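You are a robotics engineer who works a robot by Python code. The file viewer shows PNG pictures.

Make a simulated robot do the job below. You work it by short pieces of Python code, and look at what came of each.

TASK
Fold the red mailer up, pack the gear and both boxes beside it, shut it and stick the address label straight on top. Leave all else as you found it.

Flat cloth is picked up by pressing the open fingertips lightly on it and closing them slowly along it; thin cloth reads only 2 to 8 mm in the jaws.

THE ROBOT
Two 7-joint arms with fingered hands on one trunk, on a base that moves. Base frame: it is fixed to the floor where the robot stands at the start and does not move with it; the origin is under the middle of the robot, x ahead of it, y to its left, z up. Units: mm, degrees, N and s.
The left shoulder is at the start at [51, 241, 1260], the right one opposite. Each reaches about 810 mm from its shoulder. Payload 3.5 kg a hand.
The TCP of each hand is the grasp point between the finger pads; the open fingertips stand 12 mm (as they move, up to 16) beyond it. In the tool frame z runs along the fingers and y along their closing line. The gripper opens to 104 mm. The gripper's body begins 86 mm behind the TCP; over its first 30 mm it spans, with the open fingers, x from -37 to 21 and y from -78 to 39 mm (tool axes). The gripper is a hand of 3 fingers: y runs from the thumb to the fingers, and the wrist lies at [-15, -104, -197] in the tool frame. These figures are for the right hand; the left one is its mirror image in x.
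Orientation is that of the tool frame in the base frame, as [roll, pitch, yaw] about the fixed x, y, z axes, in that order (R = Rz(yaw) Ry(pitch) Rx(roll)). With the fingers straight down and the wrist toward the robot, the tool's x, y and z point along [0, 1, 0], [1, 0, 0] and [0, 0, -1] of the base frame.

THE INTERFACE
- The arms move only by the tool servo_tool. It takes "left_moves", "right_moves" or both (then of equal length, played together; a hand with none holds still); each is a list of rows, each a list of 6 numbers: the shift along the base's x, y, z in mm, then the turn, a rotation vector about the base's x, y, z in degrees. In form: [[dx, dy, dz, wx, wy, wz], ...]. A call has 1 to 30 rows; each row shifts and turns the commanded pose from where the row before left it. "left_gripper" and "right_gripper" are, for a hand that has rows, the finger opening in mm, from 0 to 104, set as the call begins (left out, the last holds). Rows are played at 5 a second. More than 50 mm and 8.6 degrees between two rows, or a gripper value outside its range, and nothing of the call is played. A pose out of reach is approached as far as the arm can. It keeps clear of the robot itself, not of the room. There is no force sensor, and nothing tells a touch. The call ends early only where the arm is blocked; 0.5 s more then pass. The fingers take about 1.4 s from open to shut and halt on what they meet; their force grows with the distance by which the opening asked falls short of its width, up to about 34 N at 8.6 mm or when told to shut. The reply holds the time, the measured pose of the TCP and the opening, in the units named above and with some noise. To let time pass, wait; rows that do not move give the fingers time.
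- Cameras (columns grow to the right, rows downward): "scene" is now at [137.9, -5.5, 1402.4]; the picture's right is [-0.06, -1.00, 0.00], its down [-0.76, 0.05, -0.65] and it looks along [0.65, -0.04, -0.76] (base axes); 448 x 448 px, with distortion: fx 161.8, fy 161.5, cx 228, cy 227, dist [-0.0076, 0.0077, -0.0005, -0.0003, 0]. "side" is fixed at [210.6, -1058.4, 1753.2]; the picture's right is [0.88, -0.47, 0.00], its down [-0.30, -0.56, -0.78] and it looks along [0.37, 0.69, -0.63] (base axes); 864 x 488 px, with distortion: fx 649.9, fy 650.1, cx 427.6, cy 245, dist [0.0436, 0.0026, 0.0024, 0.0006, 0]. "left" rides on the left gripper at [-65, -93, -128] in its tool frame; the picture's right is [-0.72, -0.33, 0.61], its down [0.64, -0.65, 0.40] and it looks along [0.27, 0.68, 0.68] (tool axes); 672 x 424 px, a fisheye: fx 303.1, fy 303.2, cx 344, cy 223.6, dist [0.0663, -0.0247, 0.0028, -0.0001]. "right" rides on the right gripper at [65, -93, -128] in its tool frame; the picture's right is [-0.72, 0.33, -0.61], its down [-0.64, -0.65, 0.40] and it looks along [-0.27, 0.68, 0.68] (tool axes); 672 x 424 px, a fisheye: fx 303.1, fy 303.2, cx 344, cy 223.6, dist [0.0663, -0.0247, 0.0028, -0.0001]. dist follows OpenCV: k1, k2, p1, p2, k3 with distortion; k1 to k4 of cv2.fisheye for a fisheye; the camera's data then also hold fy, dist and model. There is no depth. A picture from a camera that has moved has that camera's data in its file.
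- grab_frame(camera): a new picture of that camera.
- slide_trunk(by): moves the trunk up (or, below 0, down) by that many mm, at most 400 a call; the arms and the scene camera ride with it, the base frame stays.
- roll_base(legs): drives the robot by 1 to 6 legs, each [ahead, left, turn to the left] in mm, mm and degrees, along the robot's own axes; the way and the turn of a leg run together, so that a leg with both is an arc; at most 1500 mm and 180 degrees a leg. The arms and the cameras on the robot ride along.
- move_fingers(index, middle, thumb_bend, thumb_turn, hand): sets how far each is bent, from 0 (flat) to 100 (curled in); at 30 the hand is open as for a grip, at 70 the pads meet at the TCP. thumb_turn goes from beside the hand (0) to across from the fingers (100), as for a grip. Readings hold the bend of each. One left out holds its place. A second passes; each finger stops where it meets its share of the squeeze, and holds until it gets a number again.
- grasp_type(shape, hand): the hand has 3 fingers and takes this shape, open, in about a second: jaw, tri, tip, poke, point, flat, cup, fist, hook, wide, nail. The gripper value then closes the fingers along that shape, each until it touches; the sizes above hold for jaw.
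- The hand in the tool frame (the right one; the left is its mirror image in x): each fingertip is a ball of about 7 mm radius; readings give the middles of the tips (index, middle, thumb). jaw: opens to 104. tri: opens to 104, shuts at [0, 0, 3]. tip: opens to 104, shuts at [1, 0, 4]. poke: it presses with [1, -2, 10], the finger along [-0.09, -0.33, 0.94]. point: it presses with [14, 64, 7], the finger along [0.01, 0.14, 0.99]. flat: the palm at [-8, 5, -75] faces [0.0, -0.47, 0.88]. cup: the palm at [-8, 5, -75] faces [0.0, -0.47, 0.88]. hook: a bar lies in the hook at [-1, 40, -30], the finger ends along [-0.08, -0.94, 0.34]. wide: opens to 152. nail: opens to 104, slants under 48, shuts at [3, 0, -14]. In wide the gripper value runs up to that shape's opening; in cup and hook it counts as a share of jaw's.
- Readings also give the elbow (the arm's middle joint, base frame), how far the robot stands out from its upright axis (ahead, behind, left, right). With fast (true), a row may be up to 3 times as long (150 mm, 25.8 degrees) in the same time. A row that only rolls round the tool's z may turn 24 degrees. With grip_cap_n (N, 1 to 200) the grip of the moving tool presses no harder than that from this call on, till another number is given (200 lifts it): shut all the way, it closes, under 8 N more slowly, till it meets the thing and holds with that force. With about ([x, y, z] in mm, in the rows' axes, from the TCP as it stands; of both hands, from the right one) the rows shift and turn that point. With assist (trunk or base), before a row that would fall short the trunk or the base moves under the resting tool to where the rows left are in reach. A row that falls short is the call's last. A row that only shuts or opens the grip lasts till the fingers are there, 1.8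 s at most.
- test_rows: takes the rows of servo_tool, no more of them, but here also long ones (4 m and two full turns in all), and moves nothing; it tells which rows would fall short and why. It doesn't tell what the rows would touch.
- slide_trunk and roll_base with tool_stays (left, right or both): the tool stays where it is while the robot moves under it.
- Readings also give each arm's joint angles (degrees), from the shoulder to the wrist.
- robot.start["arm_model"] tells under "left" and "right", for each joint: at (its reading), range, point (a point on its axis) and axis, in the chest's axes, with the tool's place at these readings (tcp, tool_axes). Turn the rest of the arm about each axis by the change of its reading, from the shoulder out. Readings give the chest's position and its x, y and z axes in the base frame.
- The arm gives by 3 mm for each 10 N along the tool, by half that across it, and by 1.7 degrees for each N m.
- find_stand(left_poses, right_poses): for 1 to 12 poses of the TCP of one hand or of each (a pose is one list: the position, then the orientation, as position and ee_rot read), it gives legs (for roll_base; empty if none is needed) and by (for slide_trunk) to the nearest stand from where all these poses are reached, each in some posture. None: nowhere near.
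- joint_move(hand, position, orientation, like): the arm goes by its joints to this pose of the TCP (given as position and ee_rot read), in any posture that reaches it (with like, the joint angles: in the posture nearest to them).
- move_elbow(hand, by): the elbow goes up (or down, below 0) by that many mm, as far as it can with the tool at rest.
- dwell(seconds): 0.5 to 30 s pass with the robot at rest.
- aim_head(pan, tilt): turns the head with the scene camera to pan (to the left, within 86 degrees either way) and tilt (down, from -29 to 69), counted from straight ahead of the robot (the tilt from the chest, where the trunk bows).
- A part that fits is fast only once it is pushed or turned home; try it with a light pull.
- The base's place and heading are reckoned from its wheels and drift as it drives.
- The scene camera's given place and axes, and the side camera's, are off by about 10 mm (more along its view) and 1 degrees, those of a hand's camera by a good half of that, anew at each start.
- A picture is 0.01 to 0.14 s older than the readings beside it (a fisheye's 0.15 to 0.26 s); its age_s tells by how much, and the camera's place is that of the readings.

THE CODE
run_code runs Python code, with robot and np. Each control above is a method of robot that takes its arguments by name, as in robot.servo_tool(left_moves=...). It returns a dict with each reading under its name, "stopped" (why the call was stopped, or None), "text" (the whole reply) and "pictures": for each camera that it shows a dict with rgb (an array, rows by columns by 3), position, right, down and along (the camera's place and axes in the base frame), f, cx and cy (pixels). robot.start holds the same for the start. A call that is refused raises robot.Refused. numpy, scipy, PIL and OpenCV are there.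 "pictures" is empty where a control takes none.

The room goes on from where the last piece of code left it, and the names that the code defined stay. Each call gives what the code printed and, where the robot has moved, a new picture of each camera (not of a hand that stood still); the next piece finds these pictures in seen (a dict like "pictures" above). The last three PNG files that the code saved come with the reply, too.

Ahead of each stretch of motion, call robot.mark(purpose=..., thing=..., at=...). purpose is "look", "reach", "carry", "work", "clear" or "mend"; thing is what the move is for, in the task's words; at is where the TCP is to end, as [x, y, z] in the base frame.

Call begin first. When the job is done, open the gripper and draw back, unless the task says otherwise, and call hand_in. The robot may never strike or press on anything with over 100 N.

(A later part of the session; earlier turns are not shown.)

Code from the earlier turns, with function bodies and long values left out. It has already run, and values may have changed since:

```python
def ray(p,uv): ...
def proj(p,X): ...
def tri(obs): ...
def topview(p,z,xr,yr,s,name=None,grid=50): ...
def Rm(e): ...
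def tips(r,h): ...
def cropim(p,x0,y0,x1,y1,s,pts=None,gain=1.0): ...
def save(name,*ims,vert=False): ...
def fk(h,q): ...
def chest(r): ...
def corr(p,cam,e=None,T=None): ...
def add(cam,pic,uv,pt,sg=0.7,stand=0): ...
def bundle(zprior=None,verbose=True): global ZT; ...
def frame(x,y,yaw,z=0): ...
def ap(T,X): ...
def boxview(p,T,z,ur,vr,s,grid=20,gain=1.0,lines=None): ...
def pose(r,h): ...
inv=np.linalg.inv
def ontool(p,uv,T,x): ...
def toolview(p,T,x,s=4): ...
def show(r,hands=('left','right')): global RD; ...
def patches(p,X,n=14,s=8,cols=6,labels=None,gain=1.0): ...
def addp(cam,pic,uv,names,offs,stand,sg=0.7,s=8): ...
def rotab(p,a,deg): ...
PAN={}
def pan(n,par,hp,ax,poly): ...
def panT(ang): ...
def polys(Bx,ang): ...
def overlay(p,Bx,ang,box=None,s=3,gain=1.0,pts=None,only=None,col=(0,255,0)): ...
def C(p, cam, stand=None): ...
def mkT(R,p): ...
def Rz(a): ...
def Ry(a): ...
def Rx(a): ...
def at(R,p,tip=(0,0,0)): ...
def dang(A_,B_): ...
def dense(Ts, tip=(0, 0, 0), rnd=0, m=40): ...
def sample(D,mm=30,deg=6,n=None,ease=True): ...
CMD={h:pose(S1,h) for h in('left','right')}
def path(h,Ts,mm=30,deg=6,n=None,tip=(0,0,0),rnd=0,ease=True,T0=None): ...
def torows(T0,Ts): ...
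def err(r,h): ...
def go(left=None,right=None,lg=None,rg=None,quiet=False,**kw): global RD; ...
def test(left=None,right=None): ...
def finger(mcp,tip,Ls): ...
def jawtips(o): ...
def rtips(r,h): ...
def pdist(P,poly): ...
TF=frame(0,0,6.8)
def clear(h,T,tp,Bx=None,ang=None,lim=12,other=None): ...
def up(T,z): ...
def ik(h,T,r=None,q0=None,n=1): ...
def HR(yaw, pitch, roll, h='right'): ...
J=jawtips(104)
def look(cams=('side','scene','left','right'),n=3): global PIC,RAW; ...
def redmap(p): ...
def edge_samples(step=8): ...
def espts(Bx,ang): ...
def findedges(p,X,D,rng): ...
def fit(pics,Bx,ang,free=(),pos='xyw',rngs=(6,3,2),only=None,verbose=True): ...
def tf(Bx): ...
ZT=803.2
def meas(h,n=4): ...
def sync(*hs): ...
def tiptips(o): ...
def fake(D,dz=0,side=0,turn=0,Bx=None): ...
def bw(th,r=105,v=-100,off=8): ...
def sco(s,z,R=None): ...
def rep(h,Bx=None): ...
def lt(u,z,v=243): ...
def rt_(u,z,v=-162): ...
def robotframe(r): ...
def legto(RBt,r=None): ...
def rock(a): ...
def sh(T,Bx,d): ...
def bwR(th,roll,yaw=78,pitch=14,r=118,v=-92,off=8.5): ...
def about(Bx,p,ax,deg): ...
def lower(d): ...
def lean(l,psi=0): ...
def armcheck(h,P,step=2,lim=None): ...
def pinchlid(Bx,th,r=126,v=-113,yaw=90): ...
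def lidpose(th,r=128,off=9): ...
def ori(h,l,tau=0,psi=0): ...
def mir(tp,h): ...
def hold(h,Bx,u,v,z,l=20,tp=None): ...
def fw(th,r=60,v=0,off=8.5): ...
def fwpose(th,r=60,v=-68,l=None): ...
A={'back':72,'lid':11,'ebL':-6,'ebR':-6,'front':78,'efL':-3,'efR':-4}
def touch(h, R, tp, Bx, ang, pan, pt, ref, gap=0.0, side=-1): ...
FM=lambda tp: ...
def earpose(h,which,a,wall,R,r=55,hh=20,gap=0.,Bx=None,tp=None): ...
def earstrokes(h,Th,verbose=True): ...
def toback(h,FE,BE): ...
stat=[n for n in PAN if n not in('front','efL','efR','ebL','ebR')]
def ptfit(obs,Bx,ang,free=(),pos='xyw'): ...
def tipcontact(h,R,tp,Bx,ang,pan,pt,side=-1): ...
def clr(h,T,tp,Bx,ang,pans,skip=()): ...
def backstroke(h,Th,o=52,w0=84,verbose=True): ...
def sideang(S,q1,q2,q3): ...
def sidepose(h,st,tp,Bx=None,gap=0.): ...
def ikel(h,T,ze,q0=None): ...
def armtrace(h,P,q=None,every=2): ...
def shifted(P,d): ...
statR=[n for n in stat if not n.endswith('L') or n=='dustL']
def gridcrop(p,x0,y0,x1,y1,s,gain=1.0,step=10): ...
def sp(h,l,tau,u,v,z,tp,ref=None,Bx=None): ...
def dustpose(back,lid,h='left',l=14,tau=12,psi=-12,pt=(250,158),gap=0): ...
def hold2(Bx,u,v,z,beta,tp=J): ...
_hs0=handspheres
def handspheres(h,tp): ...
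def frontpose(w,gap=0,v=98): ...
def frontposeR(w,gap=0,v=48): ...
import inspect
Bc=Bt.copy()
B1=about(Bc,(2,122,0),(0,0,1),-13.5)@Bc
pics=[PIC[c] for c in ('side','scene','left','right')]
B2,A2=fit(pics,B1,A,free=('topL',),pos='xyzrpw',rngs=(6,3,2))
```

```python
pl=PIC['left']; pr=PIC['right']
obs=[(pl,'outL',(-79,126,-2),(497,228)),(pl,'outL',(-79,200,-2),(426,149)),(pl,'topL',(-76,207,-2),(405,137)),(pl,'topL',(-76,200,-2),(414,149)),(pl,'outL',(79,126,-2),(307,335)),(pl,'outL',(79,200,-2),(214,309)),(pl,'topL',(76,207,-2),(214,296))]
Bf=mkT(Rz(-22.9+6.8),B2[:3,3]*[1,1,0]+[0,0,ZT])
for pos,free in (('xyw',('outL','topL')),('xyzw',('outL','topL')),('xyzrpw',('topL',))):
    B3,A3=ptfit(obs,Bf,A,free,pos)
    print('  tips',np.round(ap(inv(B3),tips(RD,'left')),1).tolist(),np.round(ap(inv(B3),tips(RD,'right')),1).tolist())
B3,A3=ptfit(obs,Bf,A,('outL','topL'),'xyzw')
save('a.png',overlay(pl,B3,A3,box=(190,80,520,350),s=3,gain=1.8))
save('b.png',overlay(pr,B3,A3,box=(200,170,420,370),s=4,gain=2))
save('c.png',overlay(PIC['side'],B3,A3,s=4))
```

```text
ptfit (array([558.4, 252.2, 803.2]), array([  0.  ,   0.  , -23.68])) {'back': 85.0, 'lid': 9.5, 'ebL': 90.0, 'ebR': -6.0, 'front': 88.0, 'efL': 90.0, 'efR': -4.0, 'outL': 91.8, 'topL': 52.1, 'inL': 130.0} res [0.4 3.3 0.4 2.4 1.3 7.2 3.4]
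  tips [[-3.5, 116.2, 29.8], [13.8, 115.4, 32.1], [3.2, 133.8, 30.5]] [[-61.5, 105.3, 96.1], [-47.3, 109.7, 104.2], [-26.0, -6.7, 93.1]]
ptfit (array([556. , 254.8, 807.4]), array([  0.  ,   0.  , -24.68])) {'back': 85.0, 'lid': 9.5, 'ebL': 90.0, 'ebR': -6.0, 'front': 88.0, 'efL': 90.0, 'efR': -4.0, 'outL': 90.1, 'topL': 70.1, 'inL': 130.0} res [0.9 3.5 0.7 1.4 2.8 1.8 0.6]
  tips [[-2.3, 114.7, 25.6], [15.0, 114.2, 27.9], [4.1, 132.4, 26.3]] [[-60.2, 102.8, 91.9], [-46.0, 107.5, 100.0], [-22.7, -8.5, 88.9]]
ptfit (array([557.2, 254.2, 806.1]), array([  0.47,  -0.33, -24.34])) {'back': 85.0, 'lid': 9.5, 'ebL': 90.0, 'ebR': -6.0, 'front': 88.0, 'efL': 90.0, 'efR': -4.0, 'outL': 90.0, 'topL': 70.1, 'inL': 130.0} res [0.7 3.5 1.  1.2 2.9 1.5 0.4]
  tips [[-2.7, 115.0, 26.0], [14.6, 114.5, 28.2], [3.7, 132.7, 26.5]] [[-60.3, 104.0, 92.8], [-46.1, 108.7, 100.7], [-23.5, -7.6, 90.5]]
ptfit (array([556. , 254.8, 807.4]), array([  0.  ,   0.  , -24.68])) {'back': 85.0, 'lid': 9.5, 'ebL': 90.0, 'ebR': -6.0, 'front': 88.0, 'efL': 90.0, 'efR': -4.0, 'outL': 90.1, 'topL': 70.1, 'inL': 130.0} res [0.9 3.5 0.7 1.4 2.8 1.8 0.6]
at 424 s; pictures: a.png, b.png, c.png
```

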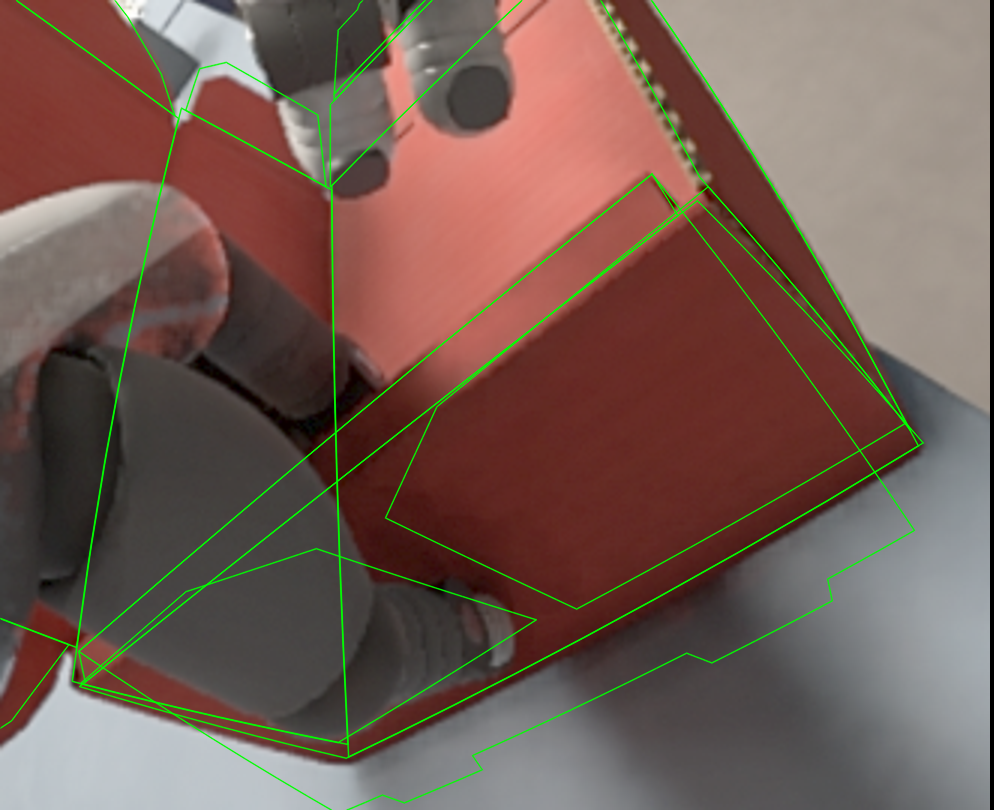

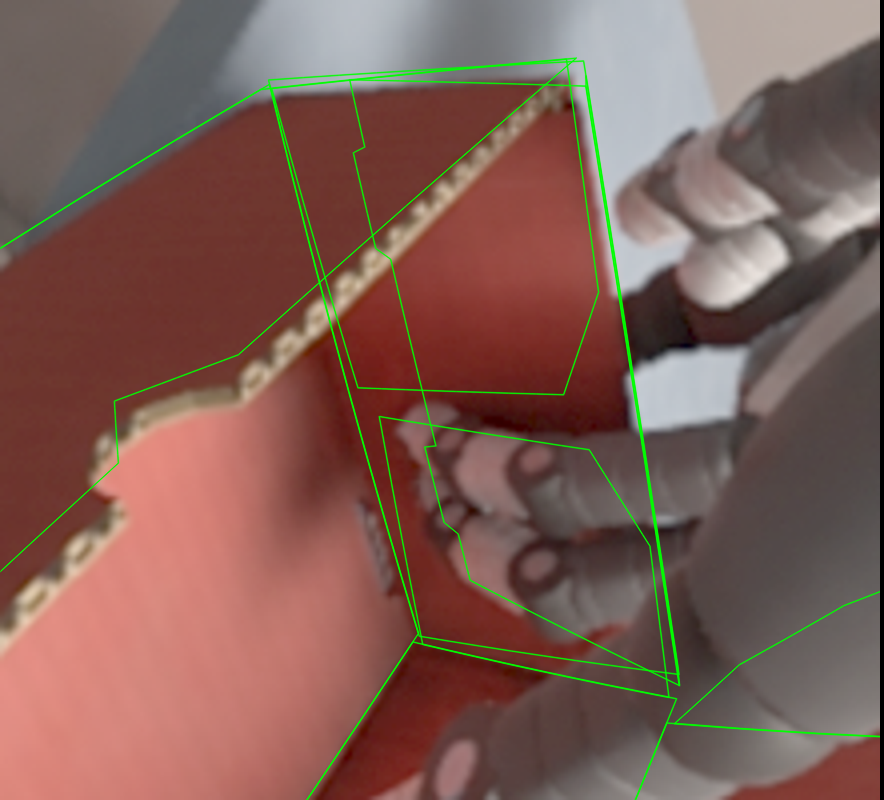

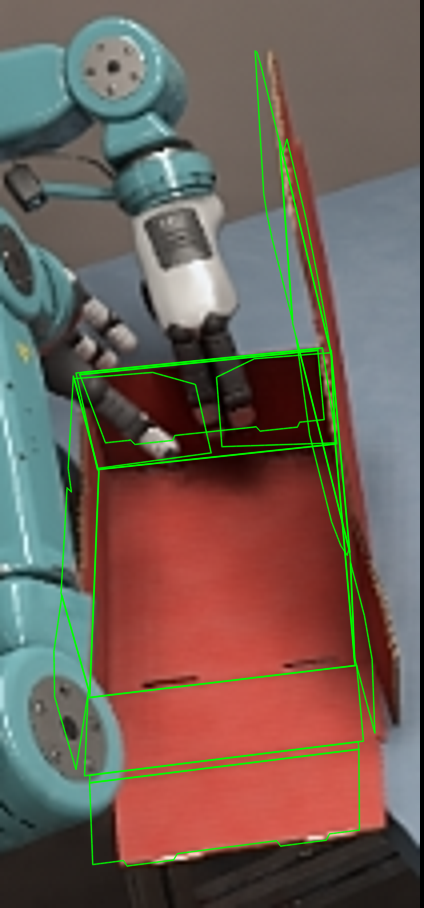

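```python
tr=tips(RD,'right'); tl=tips(RD,'left')
print(proj(pl,tr).round(1),proj(pl,tl).round(1),proj(pr,tr).round(1),proj(pr,tl).round(1))
save('a.png',cropim(pl,270,60,440,320,3.5,np.vstack([tr,tl]),1.8),cropim(pr,280,170,420,420,3.5,np.vstack([tr,tl]),1.8))
# triangulate strip's front inner corner
X=tri([(pl,(405,137)),(pr,(344,195))]) if True else None
print(X)
```

```text
[[340.5 116.8]
 [302.2 135. ]
 [292.8  79.7]] [[354.9 262.2]
 [331.9 273.1]
 [350.1 293.1]] [[363.4 218.9]
 [378.4 234.3]
 [299.4 383.6]] [[304.9 273.6]
 [310.8 289.8]
 [315.1 269.2]]
(array([486.91108037, 452.46006004, 881.66528785]), [0.689274144282057, 0.6892741442819288])
at 424 s; pictures: a.png
```

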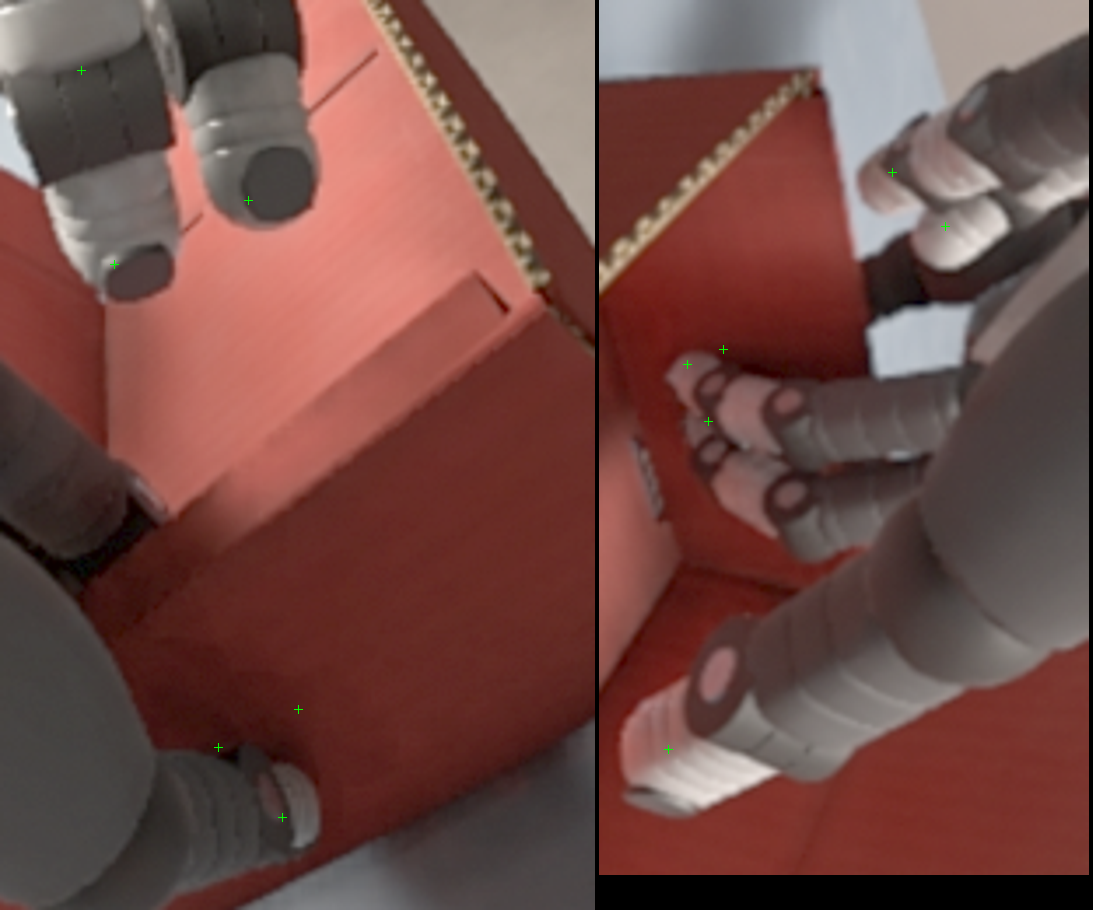

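```python
print(ap(inv(B2),X[0][None]).round(1))
Xi,_=tri([(pl,(344,108)),(pr,(362,220))]); print(ap(inv(B2),Xi[None]).round(1),_)
Xc,_=tri([(pl,(424,142)),(pr,(342,190))]); print(ap(inv(B2),Xc[None]).round(1),_)
```

```text
[[-77.4 120.5  75.1]]
[[-65.8 102.   93.3]] [0.7547546741996399, 0.7547546741997255]
[[-80.8 125.3  71.7]] [1.885160040762996, 1.885160040763128]
at 424 s; pictures: none, as the robot has not moved
```

```python
Bc=mkT(Rz(-22.9+6.8),B2[:3,3]*[1,1,0]+[0,0,ZT])
print(ap(inv(Bc)@CMD['right'],J).round(1), ap(inv(Bc),tips(RD,'right')).round(1))
T0=CMD['right']
Th1=sh(T0,Bc,(2,16.5,-3)); Tp1=sh(Th1,Bc,(0,0,-17))
print(ap(inv(Bc)@Th1,J).round(1),ap(inv(Bc)@Tp1,J).round(1))
for T in (Th1,Tp1): print(clear('right',T,J,Bc,A,lim=10,other=(CMD['left'],np.array(RD['left_fingertips']))))
P=path('right',[Th1],mm=10)+path('right',[Tp1],mm=4,T0=Th1)
robot.mark(purpose='work',thing='red mailer (press left wall top down)',at=[float(x) for x in Tp1[:3,3]])
r=go(right=P)
print(r['text'][:900])
print(ap(inv(Bc),tips(RD,'right')).round(1),ap(inv(Bc),tips(RD,'left')).round(1))
look()
save('a.png',gridcrop(PIC['left'],300,80,520,280,4.5,gain=1.8))
save('b.png',gridcrop(PIC['right'],230,170,420,370,5,gain=2.0))
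```

```text
[[-62.7 106.1  95. ]
 [-49.  110.1 104.2]
 [-29.7  -6.8  92.5]] [[-62.3 105.3  96.1]
 [-48.1 109.5 104.2]
 [-28.4  -7.1  93.1]]
[[-60.7 122.6  92. ]
 [-47.  126.6 101.2]
 [-27.7   9.7  89.5]] [[-60.7 122.6  75. ]
 [-47.  126.6  84.2]
 [-27.7   9.7  72.5]]
{'topL': (7, 'index3'), 'inL': (7, 'index3'), 'hand': (-2, 'middle3/palm')}
{'front': (8, 'index3'), 'efL': (-3, 'index3'), 'outL': (-4, 'index3'), 'topL': (-7, 'index3'), 'inL': (-7, 'index3'), 'hand': (6, 'middle2/palm')}
t 426.0 stopped None base [48.6, 226.6, 5.5] chest [108.0, 235.6, 1172.4]
  right [505.1, 391.7, 881.5] [175.7, 34.8, 175.5] open 103.8 jaw bend [29.0, 30.0, 30.0, 97.0] q [41.2, -0.5, -57.2, 105.7, 12.4, -72.2, -26.1] elb [321.5, 42.5, 921.8]
  err left [-0.4  0.7  0.2] [ 0.   0.5 -0.3]
  err right [ 1.5 -0.8  0.3] [ 0.3  0.2 -0.1]
clock: 426.0
left_position: [563.5, 435.9, 835.4]
left_ee_rot: [175.0, -5.5, -5.0]
left_opening: 8.7
left_shape: jaw
left_bend: [70.0, 69.0, 68.0, 100.0]
left_fingertips: [[-0.2, 9.4, 2.0], [11.2, 10.0, 2.4], [1.2, -7.7, 2.8]]
left_joint angles: [55.1, 30.2, -40.8, 75.7, 87.3, -83.0, -76.4]
left_elbow: [301.8, 634.7, 997.5]
right_position: [505.1, 391.7, 881.5]
right_ee_rot: [175.7, 34.8, 175.5]
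right_opening: 103.8
right_shape: jaw
right_bend: [29.0, 30.0, 30.0, 97.0]
right_fingertips: [[5.8, 58.9, 3.1], [-11.4, 58.8, 4.1], [0.0, -59.5, 2.2]]
right_joint angles: [41.2, -0.5, -57.2, 105.7, 12.4, -72.2, -26.1]
right_elbow: [321.5, 42.5, 921.8]
right joints allow a turn about the tool's z of: [30.0, -110.0]
trunk travel left (down, up): [-266.0, 488.0]
robot x, y, heading: [48.6, 226.6, 5.5]
stands out: [595.0, 240.0, 453.0, 304.0]
chest position: [108.0, 235.6, 1172.4]
chest axes: [[0.983
[[-59.1 122.7  76.1]
 [-44.7 125.6  85.1]
 [-26.2   8.8  72.8]] [[  3.8 115.3  31. ]
 [ 15.1 116.9  31.8]
 [  2.1 132.3  28.9]]
at 426 s; pictures: scene, right, side, a.png, b.png
```

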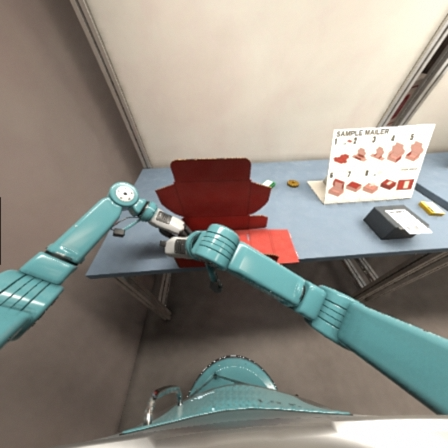

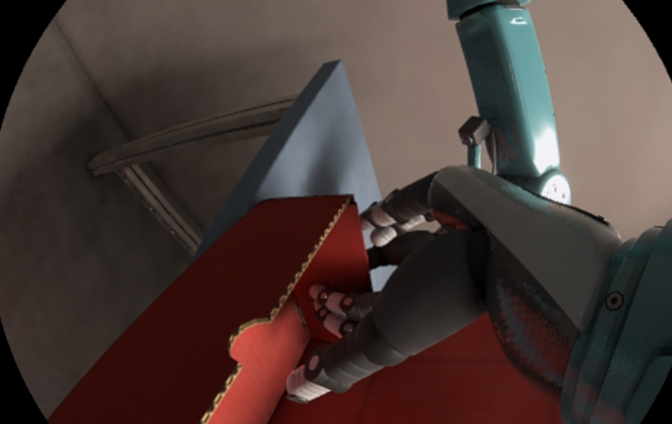

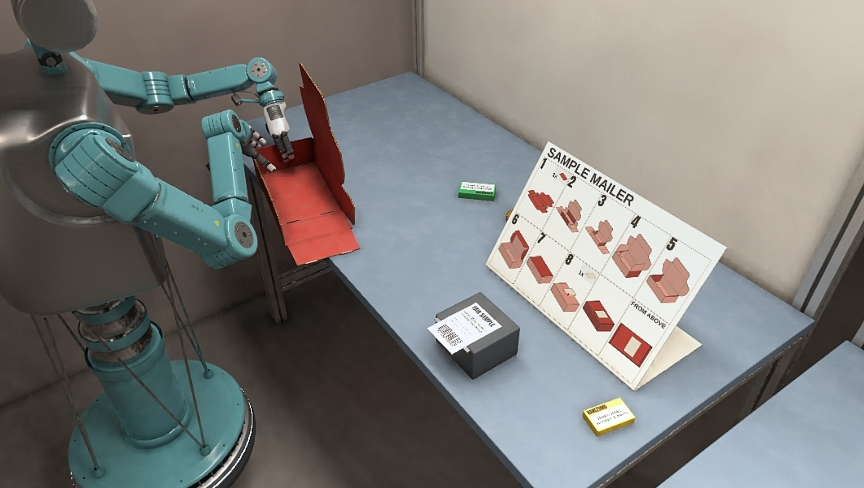

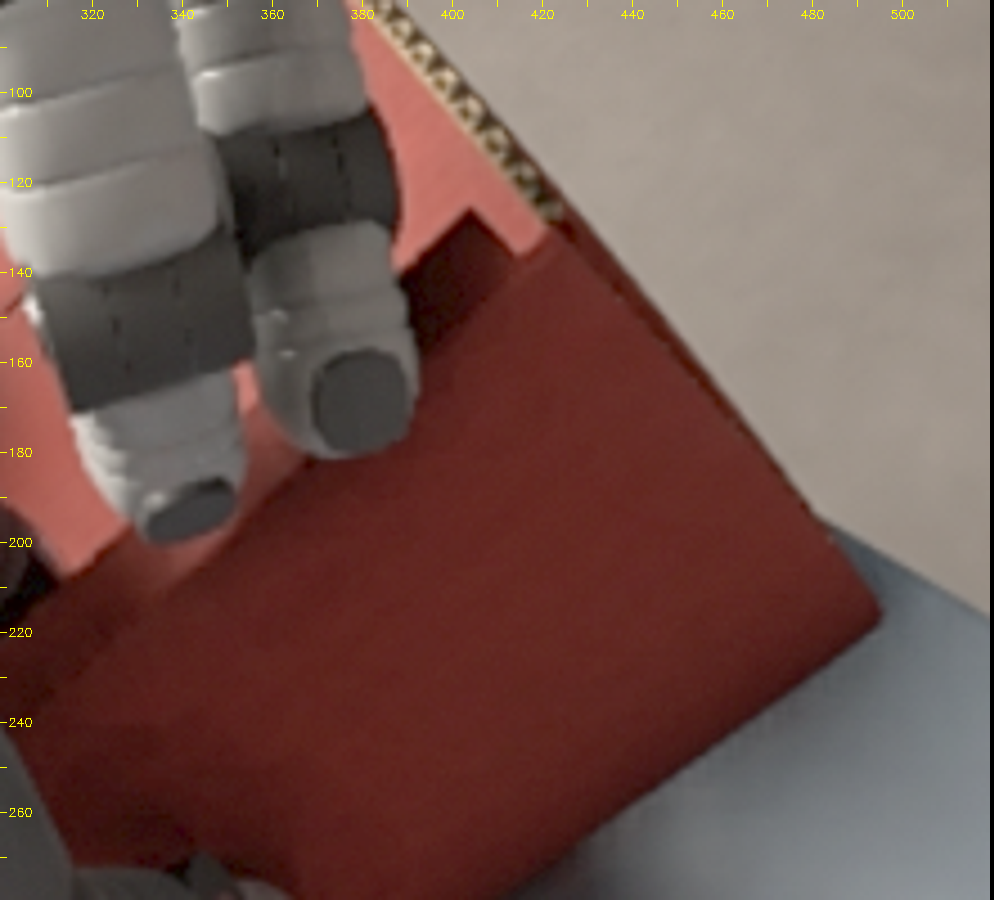

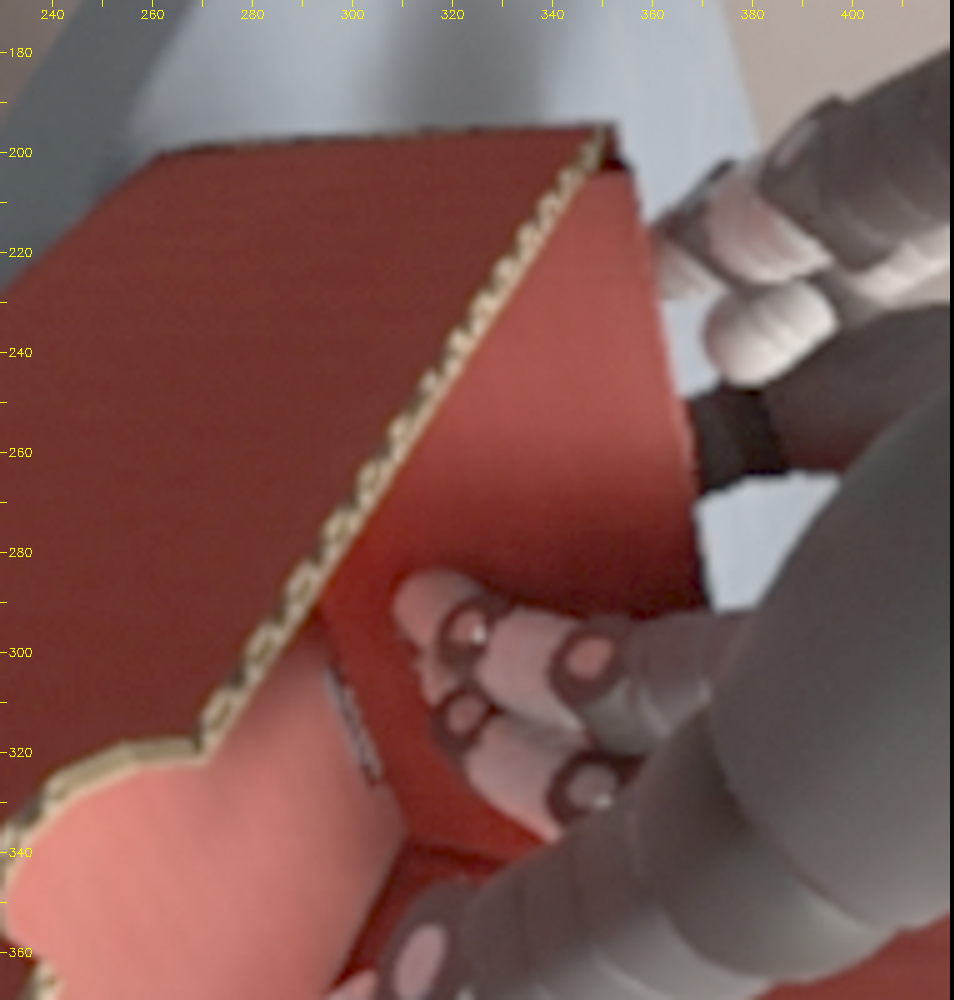

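```python
B1=about(Bc,(2,122,0),(0,0,1),12)@Bc
print(tf(B1))
pics=[PIC[c] for c in ('side','scene','left','right')]
B2,A2=fit(pics,B1,A,free=(),pos='xyzrpw',rngs=(6,3,2))
print(tf(B2))
B2,A2=fit(pics,B1,A,free=(),pos='xyw',rngs=(6,3,2))
print(tf(B2))
save('a.png',overlay(PIC['side'],B2,A2,s=3.5),overlay(PIC['scene'],B2,A2,s=5,gain=1.4))
save('b.png',overlay(PIC['left'],B2,A2,box=(150,0,600,400),s=2,gain=1.4))
save('c.png',overlay(PIC['right'],B2,A2,box=(150,100,500,424),s=2.6,gain=1.6))
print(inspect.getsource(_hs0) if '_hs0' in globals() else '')
```

```text
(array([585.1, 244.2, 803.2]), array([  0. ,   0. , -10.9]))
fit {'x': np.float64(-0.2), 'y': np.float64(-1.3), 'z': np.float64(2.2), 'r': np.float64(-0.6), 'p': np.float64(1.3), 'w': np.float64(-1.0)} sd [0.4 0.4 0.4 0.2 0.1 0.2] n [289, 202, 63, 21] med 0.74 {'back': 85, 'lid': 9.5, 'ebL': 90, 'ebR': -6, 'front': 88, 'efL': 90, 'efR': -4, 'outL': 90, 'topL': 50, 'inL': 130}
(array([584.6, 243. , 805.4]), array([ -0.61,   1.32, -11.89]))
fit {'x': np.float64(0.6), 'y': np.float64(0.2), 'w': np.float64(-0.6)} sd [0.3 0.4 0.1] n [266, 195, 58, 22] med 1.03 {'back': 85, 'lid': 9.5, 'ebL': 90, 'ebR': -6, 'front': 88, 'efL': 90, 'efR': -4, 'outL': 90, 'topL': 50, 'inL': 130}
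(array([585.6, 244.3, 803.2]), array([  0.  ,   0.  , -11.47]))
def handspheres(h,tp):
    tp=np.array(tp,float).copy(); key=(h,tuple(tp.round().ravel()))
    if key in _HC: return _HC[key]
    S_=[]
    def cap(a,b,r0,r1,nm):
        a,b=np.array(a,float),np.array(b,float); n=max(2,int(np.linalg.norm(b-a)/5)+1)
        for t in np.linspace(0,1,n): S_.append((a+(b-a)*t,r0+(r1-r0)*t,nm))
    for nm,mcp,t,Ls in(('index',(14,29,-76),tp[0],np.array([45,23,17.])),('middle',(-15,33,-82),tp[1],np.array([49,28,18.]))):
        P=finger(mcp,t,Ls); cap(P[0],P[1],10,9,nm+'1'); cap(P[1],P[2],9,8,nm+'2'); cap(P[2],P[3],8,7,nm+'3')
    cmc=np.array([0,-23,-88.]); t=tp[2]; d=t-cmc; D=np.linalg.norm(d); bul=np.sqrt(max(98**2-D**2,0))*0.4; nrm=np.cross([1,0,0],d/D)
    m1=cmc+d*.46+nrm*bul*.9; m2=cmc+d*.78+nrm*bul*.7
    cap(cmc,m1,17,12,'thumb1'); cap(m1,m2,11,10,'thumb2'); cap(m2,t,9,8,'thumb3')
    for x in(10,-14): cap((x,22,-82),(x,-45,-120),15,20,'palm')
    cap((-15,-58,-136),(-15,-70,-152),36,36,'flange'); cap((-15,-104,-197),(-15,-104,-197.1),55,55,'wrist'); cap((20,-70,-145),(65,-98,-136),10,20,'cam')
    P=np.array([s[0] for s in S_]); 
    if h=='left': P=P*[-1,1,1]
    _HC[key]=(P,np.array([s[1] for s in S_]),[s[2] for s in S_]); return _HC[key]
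at 426 s; pictures: a.png, b.png, c.png
```

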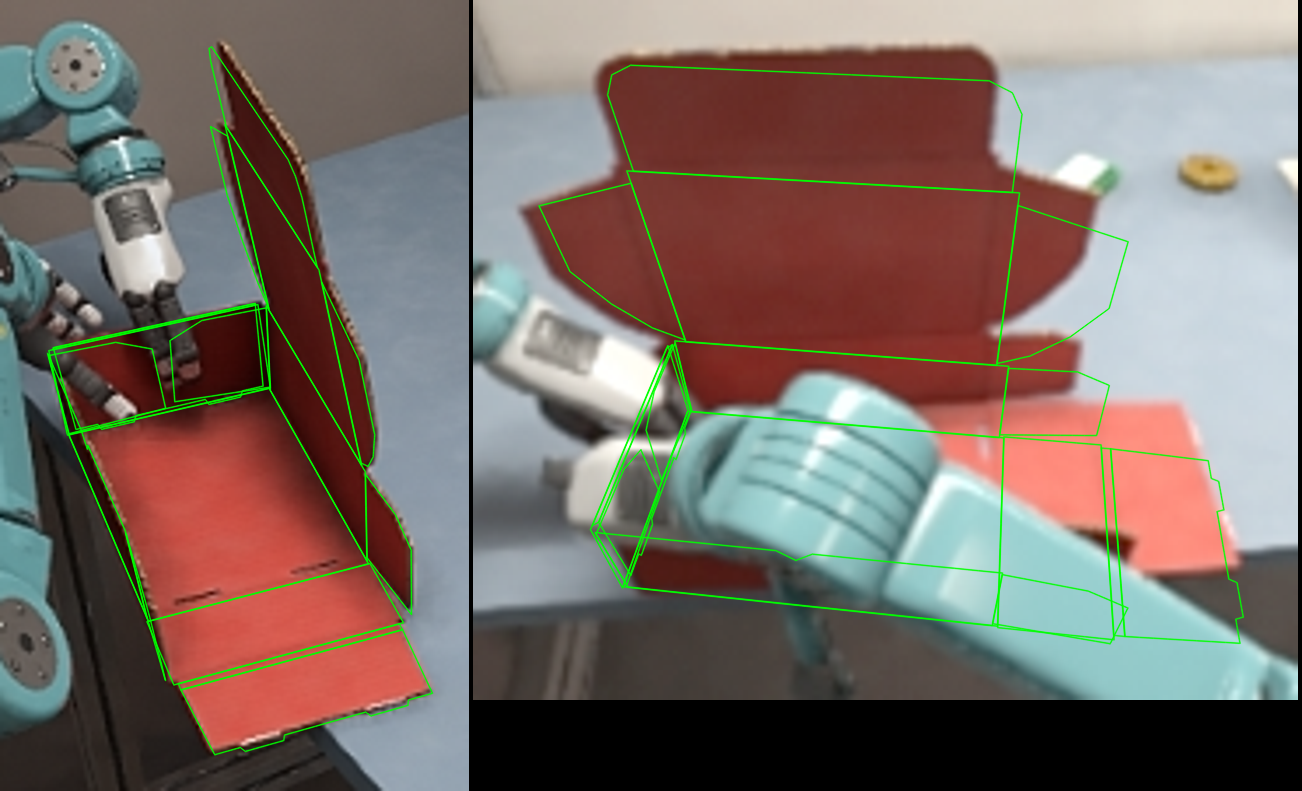

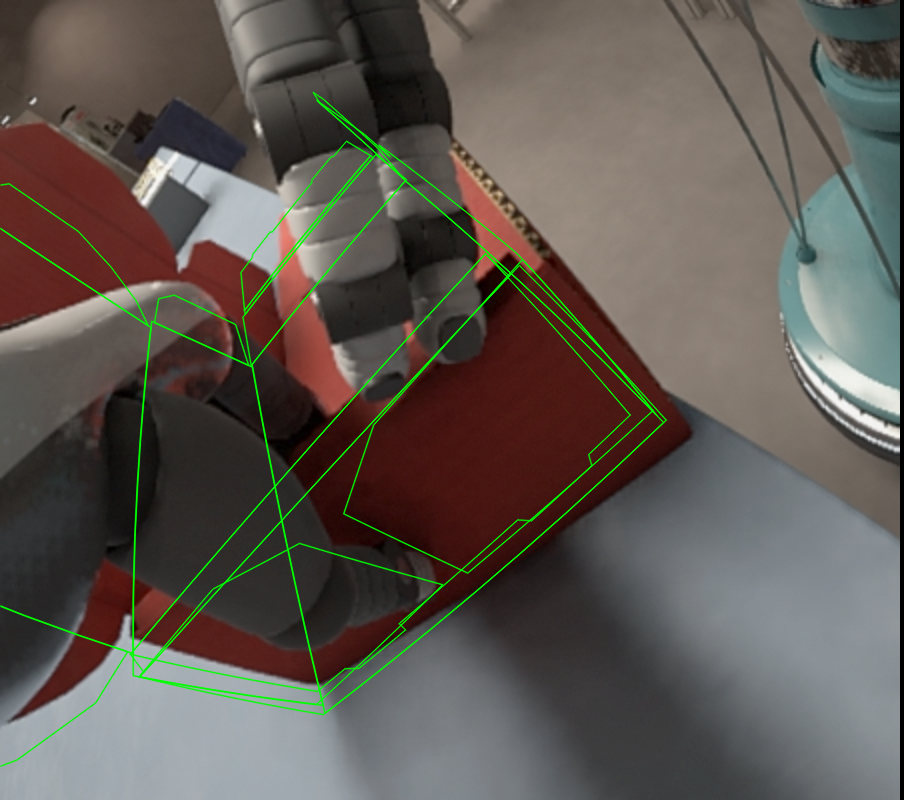

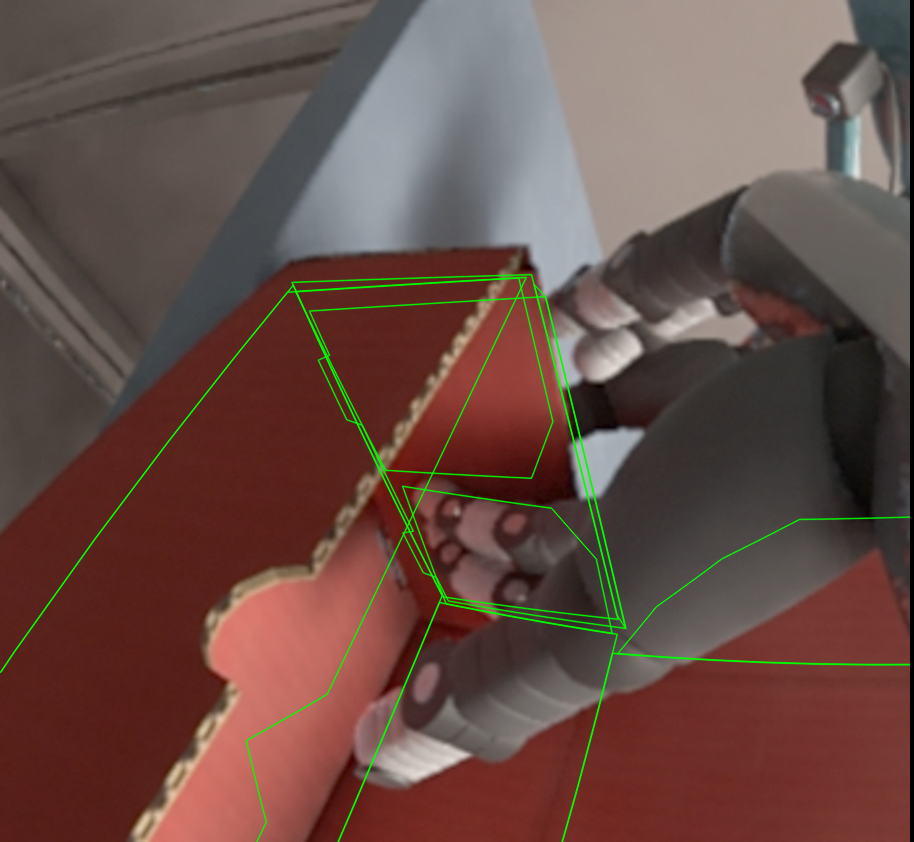

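```python
best=[]
for roll in (-6,-9,-12):
  for yaw in (4,7,10):
    B1=about(Bc,(2,122,0),(0,0,1),yaw)@Bc; B1=about(B1,(0,126,0),(1,0,0),roll)@B1
    e=[]
    for p in pics: pass
    B2,A2=fit(pics,B1,A,free=(),pos='xyzrpw',rngs=(6,3,2)); print(roll,yaw,tf(B2))
```

```text
fit {'x': np.float64(2.5), 'y': np.float64(-1.0), 'z': np.float64(-6.5), 'r': np.float64(2.2), 'p': np.float64(-2.1), 'w': np.float64(-0.8)} sd [0.5 0.3 0.4 0.2 0.2 0.1] n [246, 146, 82, 37] med 0.73 {'back': 85, 'lid': 9.5, 'ebL': 90, 'ebR': -6, 'front': 88, 'efL': 90, 'efR': -4, 'outL': 90, 'topL': 50, 'inL': 130}
-6 4 (array([570.8, 247.1, 810. ]), array([ -3.76,  -2.17, -19.54]))
fit {'x': np.float64(8.8), 'y': np.float64(-1.1), 'z': np.float64(-2.7), 'r': np.float64(0.4), 'p': np.float64(-1.0), 'w': np.float64(2.9)} sd [0.4 0.4 0.4 0.2 0.2 0.2] n [223, 219, 60, 28] med 0.75 {'back': 85, 'lid': 9.5, 'ebL': 90, 'ebR': -6, 'front': 88, 'efL': 90, 'efR': -4, 'outL': 90, 'topL': 50, 'inL': 130}
-6 7 (array([583.1, 243.8, 813.8]), array([ -5.61,  -0.67, -12.96]))
fit {'x': np.float64(2.5), 'y': np.float64(-1.8), 'z': np.float64(-0.7), 'r': np.float64(-0.8), 'p': np.float64(0.2), 'w': np.float64(0.1)} sd [0.4 0.4 0.3 0.1 0.2 0.2] n [244, 210, 58, 30] med 0.86 {'back': 85, 'lid': 9.5, 'ebL': 90, 'ebR': -6, 'front': 88, 'efL': 90, 'efR': -4, 'outL': 90, 'topL': 50, 'inL': 130}
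-6 10 (array([583.1, 243.5, 815.9]), array([ -6.79,   0.24, -12.82]))
fit {'x': np.float64(0.8), 'y': np.float64(-1.3), 'z': np.float64(-2.4), 'r': np.float64(-0.9), 'p': np.float64(-1.8), 'w': np.float64(-1.6)} sd [0.6 0.3 0.5 0.3 0.2 0.2] n [240, 168, 60, 39] med 0.7 {'back': 85, 'lid': 9.5, 'ebL': 90, 'ebR': -6, 'front': 88, 'efL': 90, 'efR': -4, 'outL': 90, 'topL': 50, 'inL': 130}
-9 4 (array([569.4, 248.5, 820.8]), array([ -9.91,  -2.09, -20.17]))
fit {'x': np.float64(9.2), 'y': np.float64(-0.2), 'z': np.float64(-4.7), 'r': np.float64(0.1), 'p': np.float64(-2.2), 'w': np.float64(1.9)} sd [0.5 0.4 0.4 0.2 0.2 0.2] n [255, 229, 50, 23] med 0.92 {'back': 85, 'lid': 9.5, 'ebL': 90, 'ebR': -6, 'front': 88, 'efL': 90, 'efR': -4, 'outL': 90, 'topL': 50, 'inL': 130}
-9 7 (array([583.8, 244.9, 818.3]), array([ -8.96,  -1.91, -13.72]))
fit {'x': np.float64(1.8), 'y': np.float64(-2.9), 'z': np.float64(-1.3), 'r': np.float64(-1.1), 'p': np.float64(-0.3), 'w': np.float64(-0.5)} sd [0.4 0.4 0.4 0.2 0.2 0.2] n [238, 214, 55, 29] med 0.81 {'back': 85, 'lid': 9.5, 'ebL': 90, 'ebR': -6, 'front': 88, 'efL': 90, 'efR': -4, 'outL': 90, 'topL': 50, 'inL': 130}
-9 10 (array([582.3, 243.3, 822.1]), array([-10.12,  -0.38, -13.32]))
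fit {'x': np.float64(7.6), 'y': np.float64(-1.9), 'z': np.float64(-7.1), 'r': np.float64(1.2), 'p': np.float64(-4.0), 'w': np.float64(-0.7)} sd [0.5 0.3 0.4 0.2 0.2 0.2] n [245, 182, 72, 26] med 1.0 {'back': 85, 'lid': 9.5, 'ebL': 90, 'ebR': -6, 'front': 88, 'efL': 90, 'efR': -4, 'outL': 90, 'topL': 50, 'inL': 130}
-12 4 (array([575.7, 245.9, 822.8]), array([-10.8 ,  -4.06, -18.81]))
fit {'x': np.float64(9.0), 'y': np.float64(-0.2), 'z': np.float64(-11.3), 'r': np.float64(2.7), 'p': np.float64(-1.8), 'w': np.float64(2.0)} sd [0.4 0.3 0.4 0.2 0.2 0.2] n [239, 229, 52, 30] med 0.86 {'back': 85, 'lid': 9.5, 'ebL': 90, 'ebR': -6, 'front': 88, 'efL': 90, 'efR': -4, 'outL': 90, 'topL': 50, 'inL': 130}
-12 7 (array([583.5, 244.6, 818.4]), array([ -9.29,  -1.42, -13.56]))
fit {'x': np.float64(1.9), 'y': np.float64(-2.1), 'z': np.float64(-8.2), 'r': np.float64(1.0), 'p': np.float64(-0.3), 'w': np.float64(-0.6)} sd [0.3 0.4 0.4 0.2 0.2 0.1] n [244, 207, 57, 38] med 0.86 {'back': 85, 'lid': 9.5, 'ebL': 90, 'ebR': -6, 'front': 88, 'efL': 90, 'efR': -4, 'outL': 90, 'topL': 50, 'inL': 130}
-12 10 (array([582.5, 243.8, 821.8]), array([-11.02,  -0.4 , -13.42]))
at 426 s; pictures: none, as the robot has not moved
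```

```python
save('a.png',gridcrop(PIC['scene'],145,145,315,285,6,gain=1.4))
save('b.png',gridcrop(PIC['side'],235,55,375,275,4.5,gain=1.4))
```

```text
at 426 s; pictures: a.png, b.png
```

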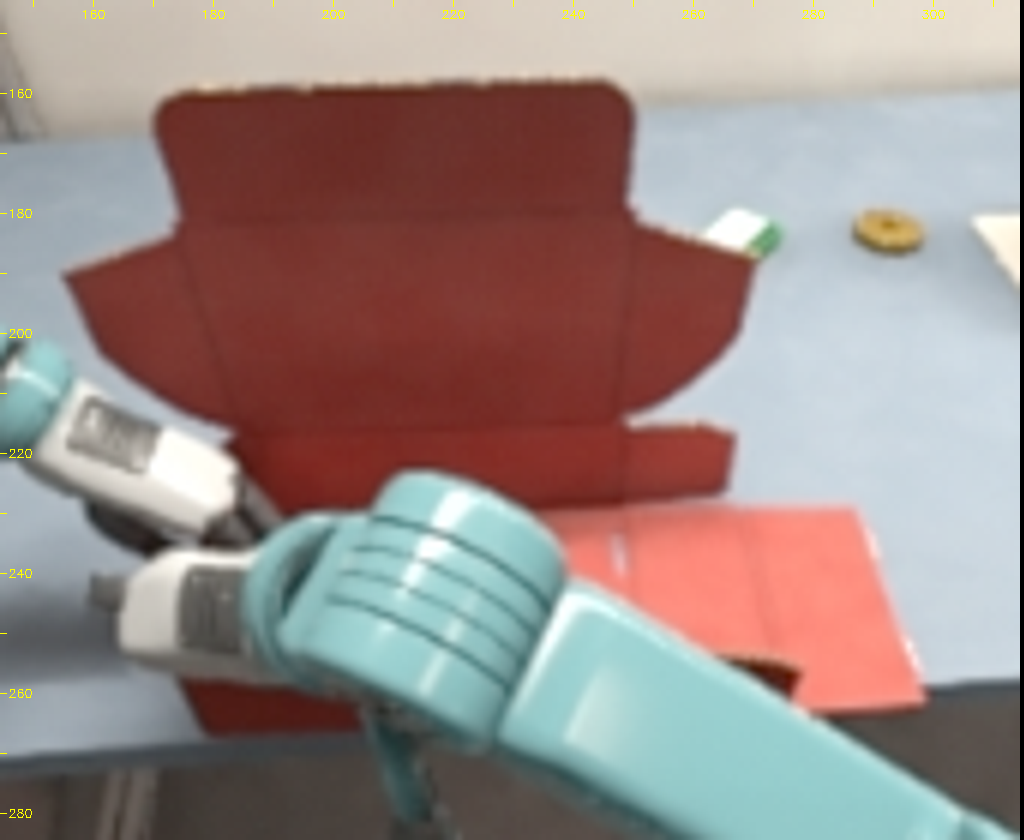

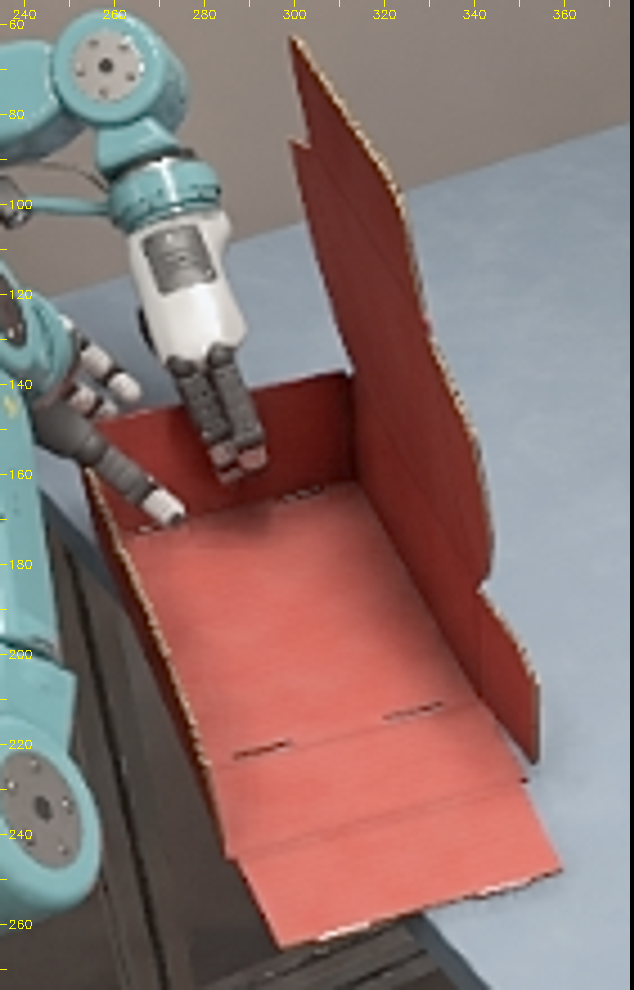

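```python
for n in ('dustL','dustR','lid','tuck','back'): print(n,np.round(PAN[n][3][:,:2],1).tolist())
ps,pc,pl,pr=PIC['side'],PIC['scene'],PIC['left'],PIC['right']
dl=PAN['dustL'][3]; k=np.argmax(dl[:,1]+0.2*dl[:,0]); dc=dl[k,:2]; print(dc)
obs=[(pc,'inR',(72.5,-279),(287.3,229.2)),(pc,'inR',(-72.5,-279),(298.8,261.6)),(pc,'dustL',dc,(154.8,190.3)),(pc,'dustR',dc*[1,-1],(270.2,188)),(pc,'floor',(-78,126),(178.6,267)),
(ps,'inR',(72.5,-279),(359.6,248)),(ps,'inR',(-72.5,-279),(296.8,265)),(ps,'dustL',dc,(298.8,85.5)),(pl,'outL',(-79,126,-2),(495.5,216)),(pl,'outL',(-79,200,-2),(423,131))]
B2,A2=ptfit(obs,about(Bc,(0,126,0),(1,0,0),-9)@about(Bc,(2,122,0),(0,0,1),8)@Bc,A,('lid','outR'),'xyzrpw')
B3,A3=fit(pics,B2,A2,free=('lid','outR'),pos='xyzrpw',rngs=(3,2)); print(tf(B3))
save('a.png',overlay(PIC['side'],B3,A3,s=3.5),overlay(PIC['scene'],B3,A3,s=5,gain=1.4))
save('b.png',overlay(PIC['left'],B3,A3,box=(150,0,600,400),s=2,gain=1.4))
save('c.png',overlay(PIC['right'],B3,A3,box=(150,100,500,424),s=2.6,gain=1.6))
print(ap(inv(B3),tips(RD,'right')).round(1),ap(inv(B3),tips(RD,'left')).round(1))
print(ap(inv(TF)@B3,np.array([[-78,126,-2],[78,126,-2],[-78,-126,-2],[78,-126,-2.]])).round(1))
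```

```text
dustL [[154.0, 114.0], [165.0, 136.0], [188.0, 160.0], [218.0, 180.0], [275.0, 180.0], [297.0, 114.0]]
dustR [[154.0, -114.0], [165.0, -136.0], [188.0, -160.0], [218.0, -180.0], [275.0, -180.0], [297.0, -114.0]]
lid [[152.0, -114.0], [306.0, -114.0], [306.0, 114.0], [152.0, 114.0]]
tuck [[306.0, -110.0], [356.0, -110.0], [368.0, -104.0], [374.0, -92.0], [374.0, 92.0], [368.0, 104.0], [356.0, 110.0], [306.0, 110.0]]
back [[78.0, -122.5], [152.0, -122.5], [152.0, 122.5], [78.0, 122.5]]
[275. 180.]
ptfit (array([584.4, 252.3, 808.9]), array([ -2.6 ,   1.83, -10.16])) {'back': 85.0, 'lid': 4.3, 'ebL': 90.0, 'ebR': -6.0, 'front': 88.0, 'efL': 90.0, 'efR': -4.0, 'outL': 90.0, 'topL': 50.0, 'inL': 130.0, 'outR': -8.2} res [11.5 14.6  1.6  1.4  5.6  0.7  1.9  0.8  8.9  0.8]
fit {'x': np.float64(-0.7), 'y': np.float64(-3.7), 'z': np.float64(-4.6), 'r': np.float64(0.4), 'p': np.float64(-1.8), 'w': np.float64(-0.6), 'lid': np.float64(0.3), 'outR': np.float64(2.9)} sd [0.3 0.3 0.4 0.2 0.2 0.1 0.3 0.7] n [277, 209, 77, 57] med 1.09 {'back': 85, 'lid': np.float64(4.6), 'ebL': 90, 'ebR': -6, 'front': 88, 'efL': 90, 'efR': -4, 'outL': 90, 'topL': 50, 'inL': 130, 'outR': np.float64(-5.2)}
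(array([582.9, 248.6, 804.5]), array([-2.180e+00, -1.000e-02, -1.069e+01]))
[[-54.2 128.7  79.8]
 [-39.5 128.2  88.7]
 [-46.1  10.7  72. ]] [[  5.7 110.   33.9]
 [ 17.1 109.1  34.7]
 [  7.7 127.   32.4]]
[[529.6 386.7 797.7]
 [682.9 357.8 797.7]
 [482.8 139.3 807.3]
 [636.1 110.3 807.3]]
at 426 s; pictures: a.png, b.png, c.png
```

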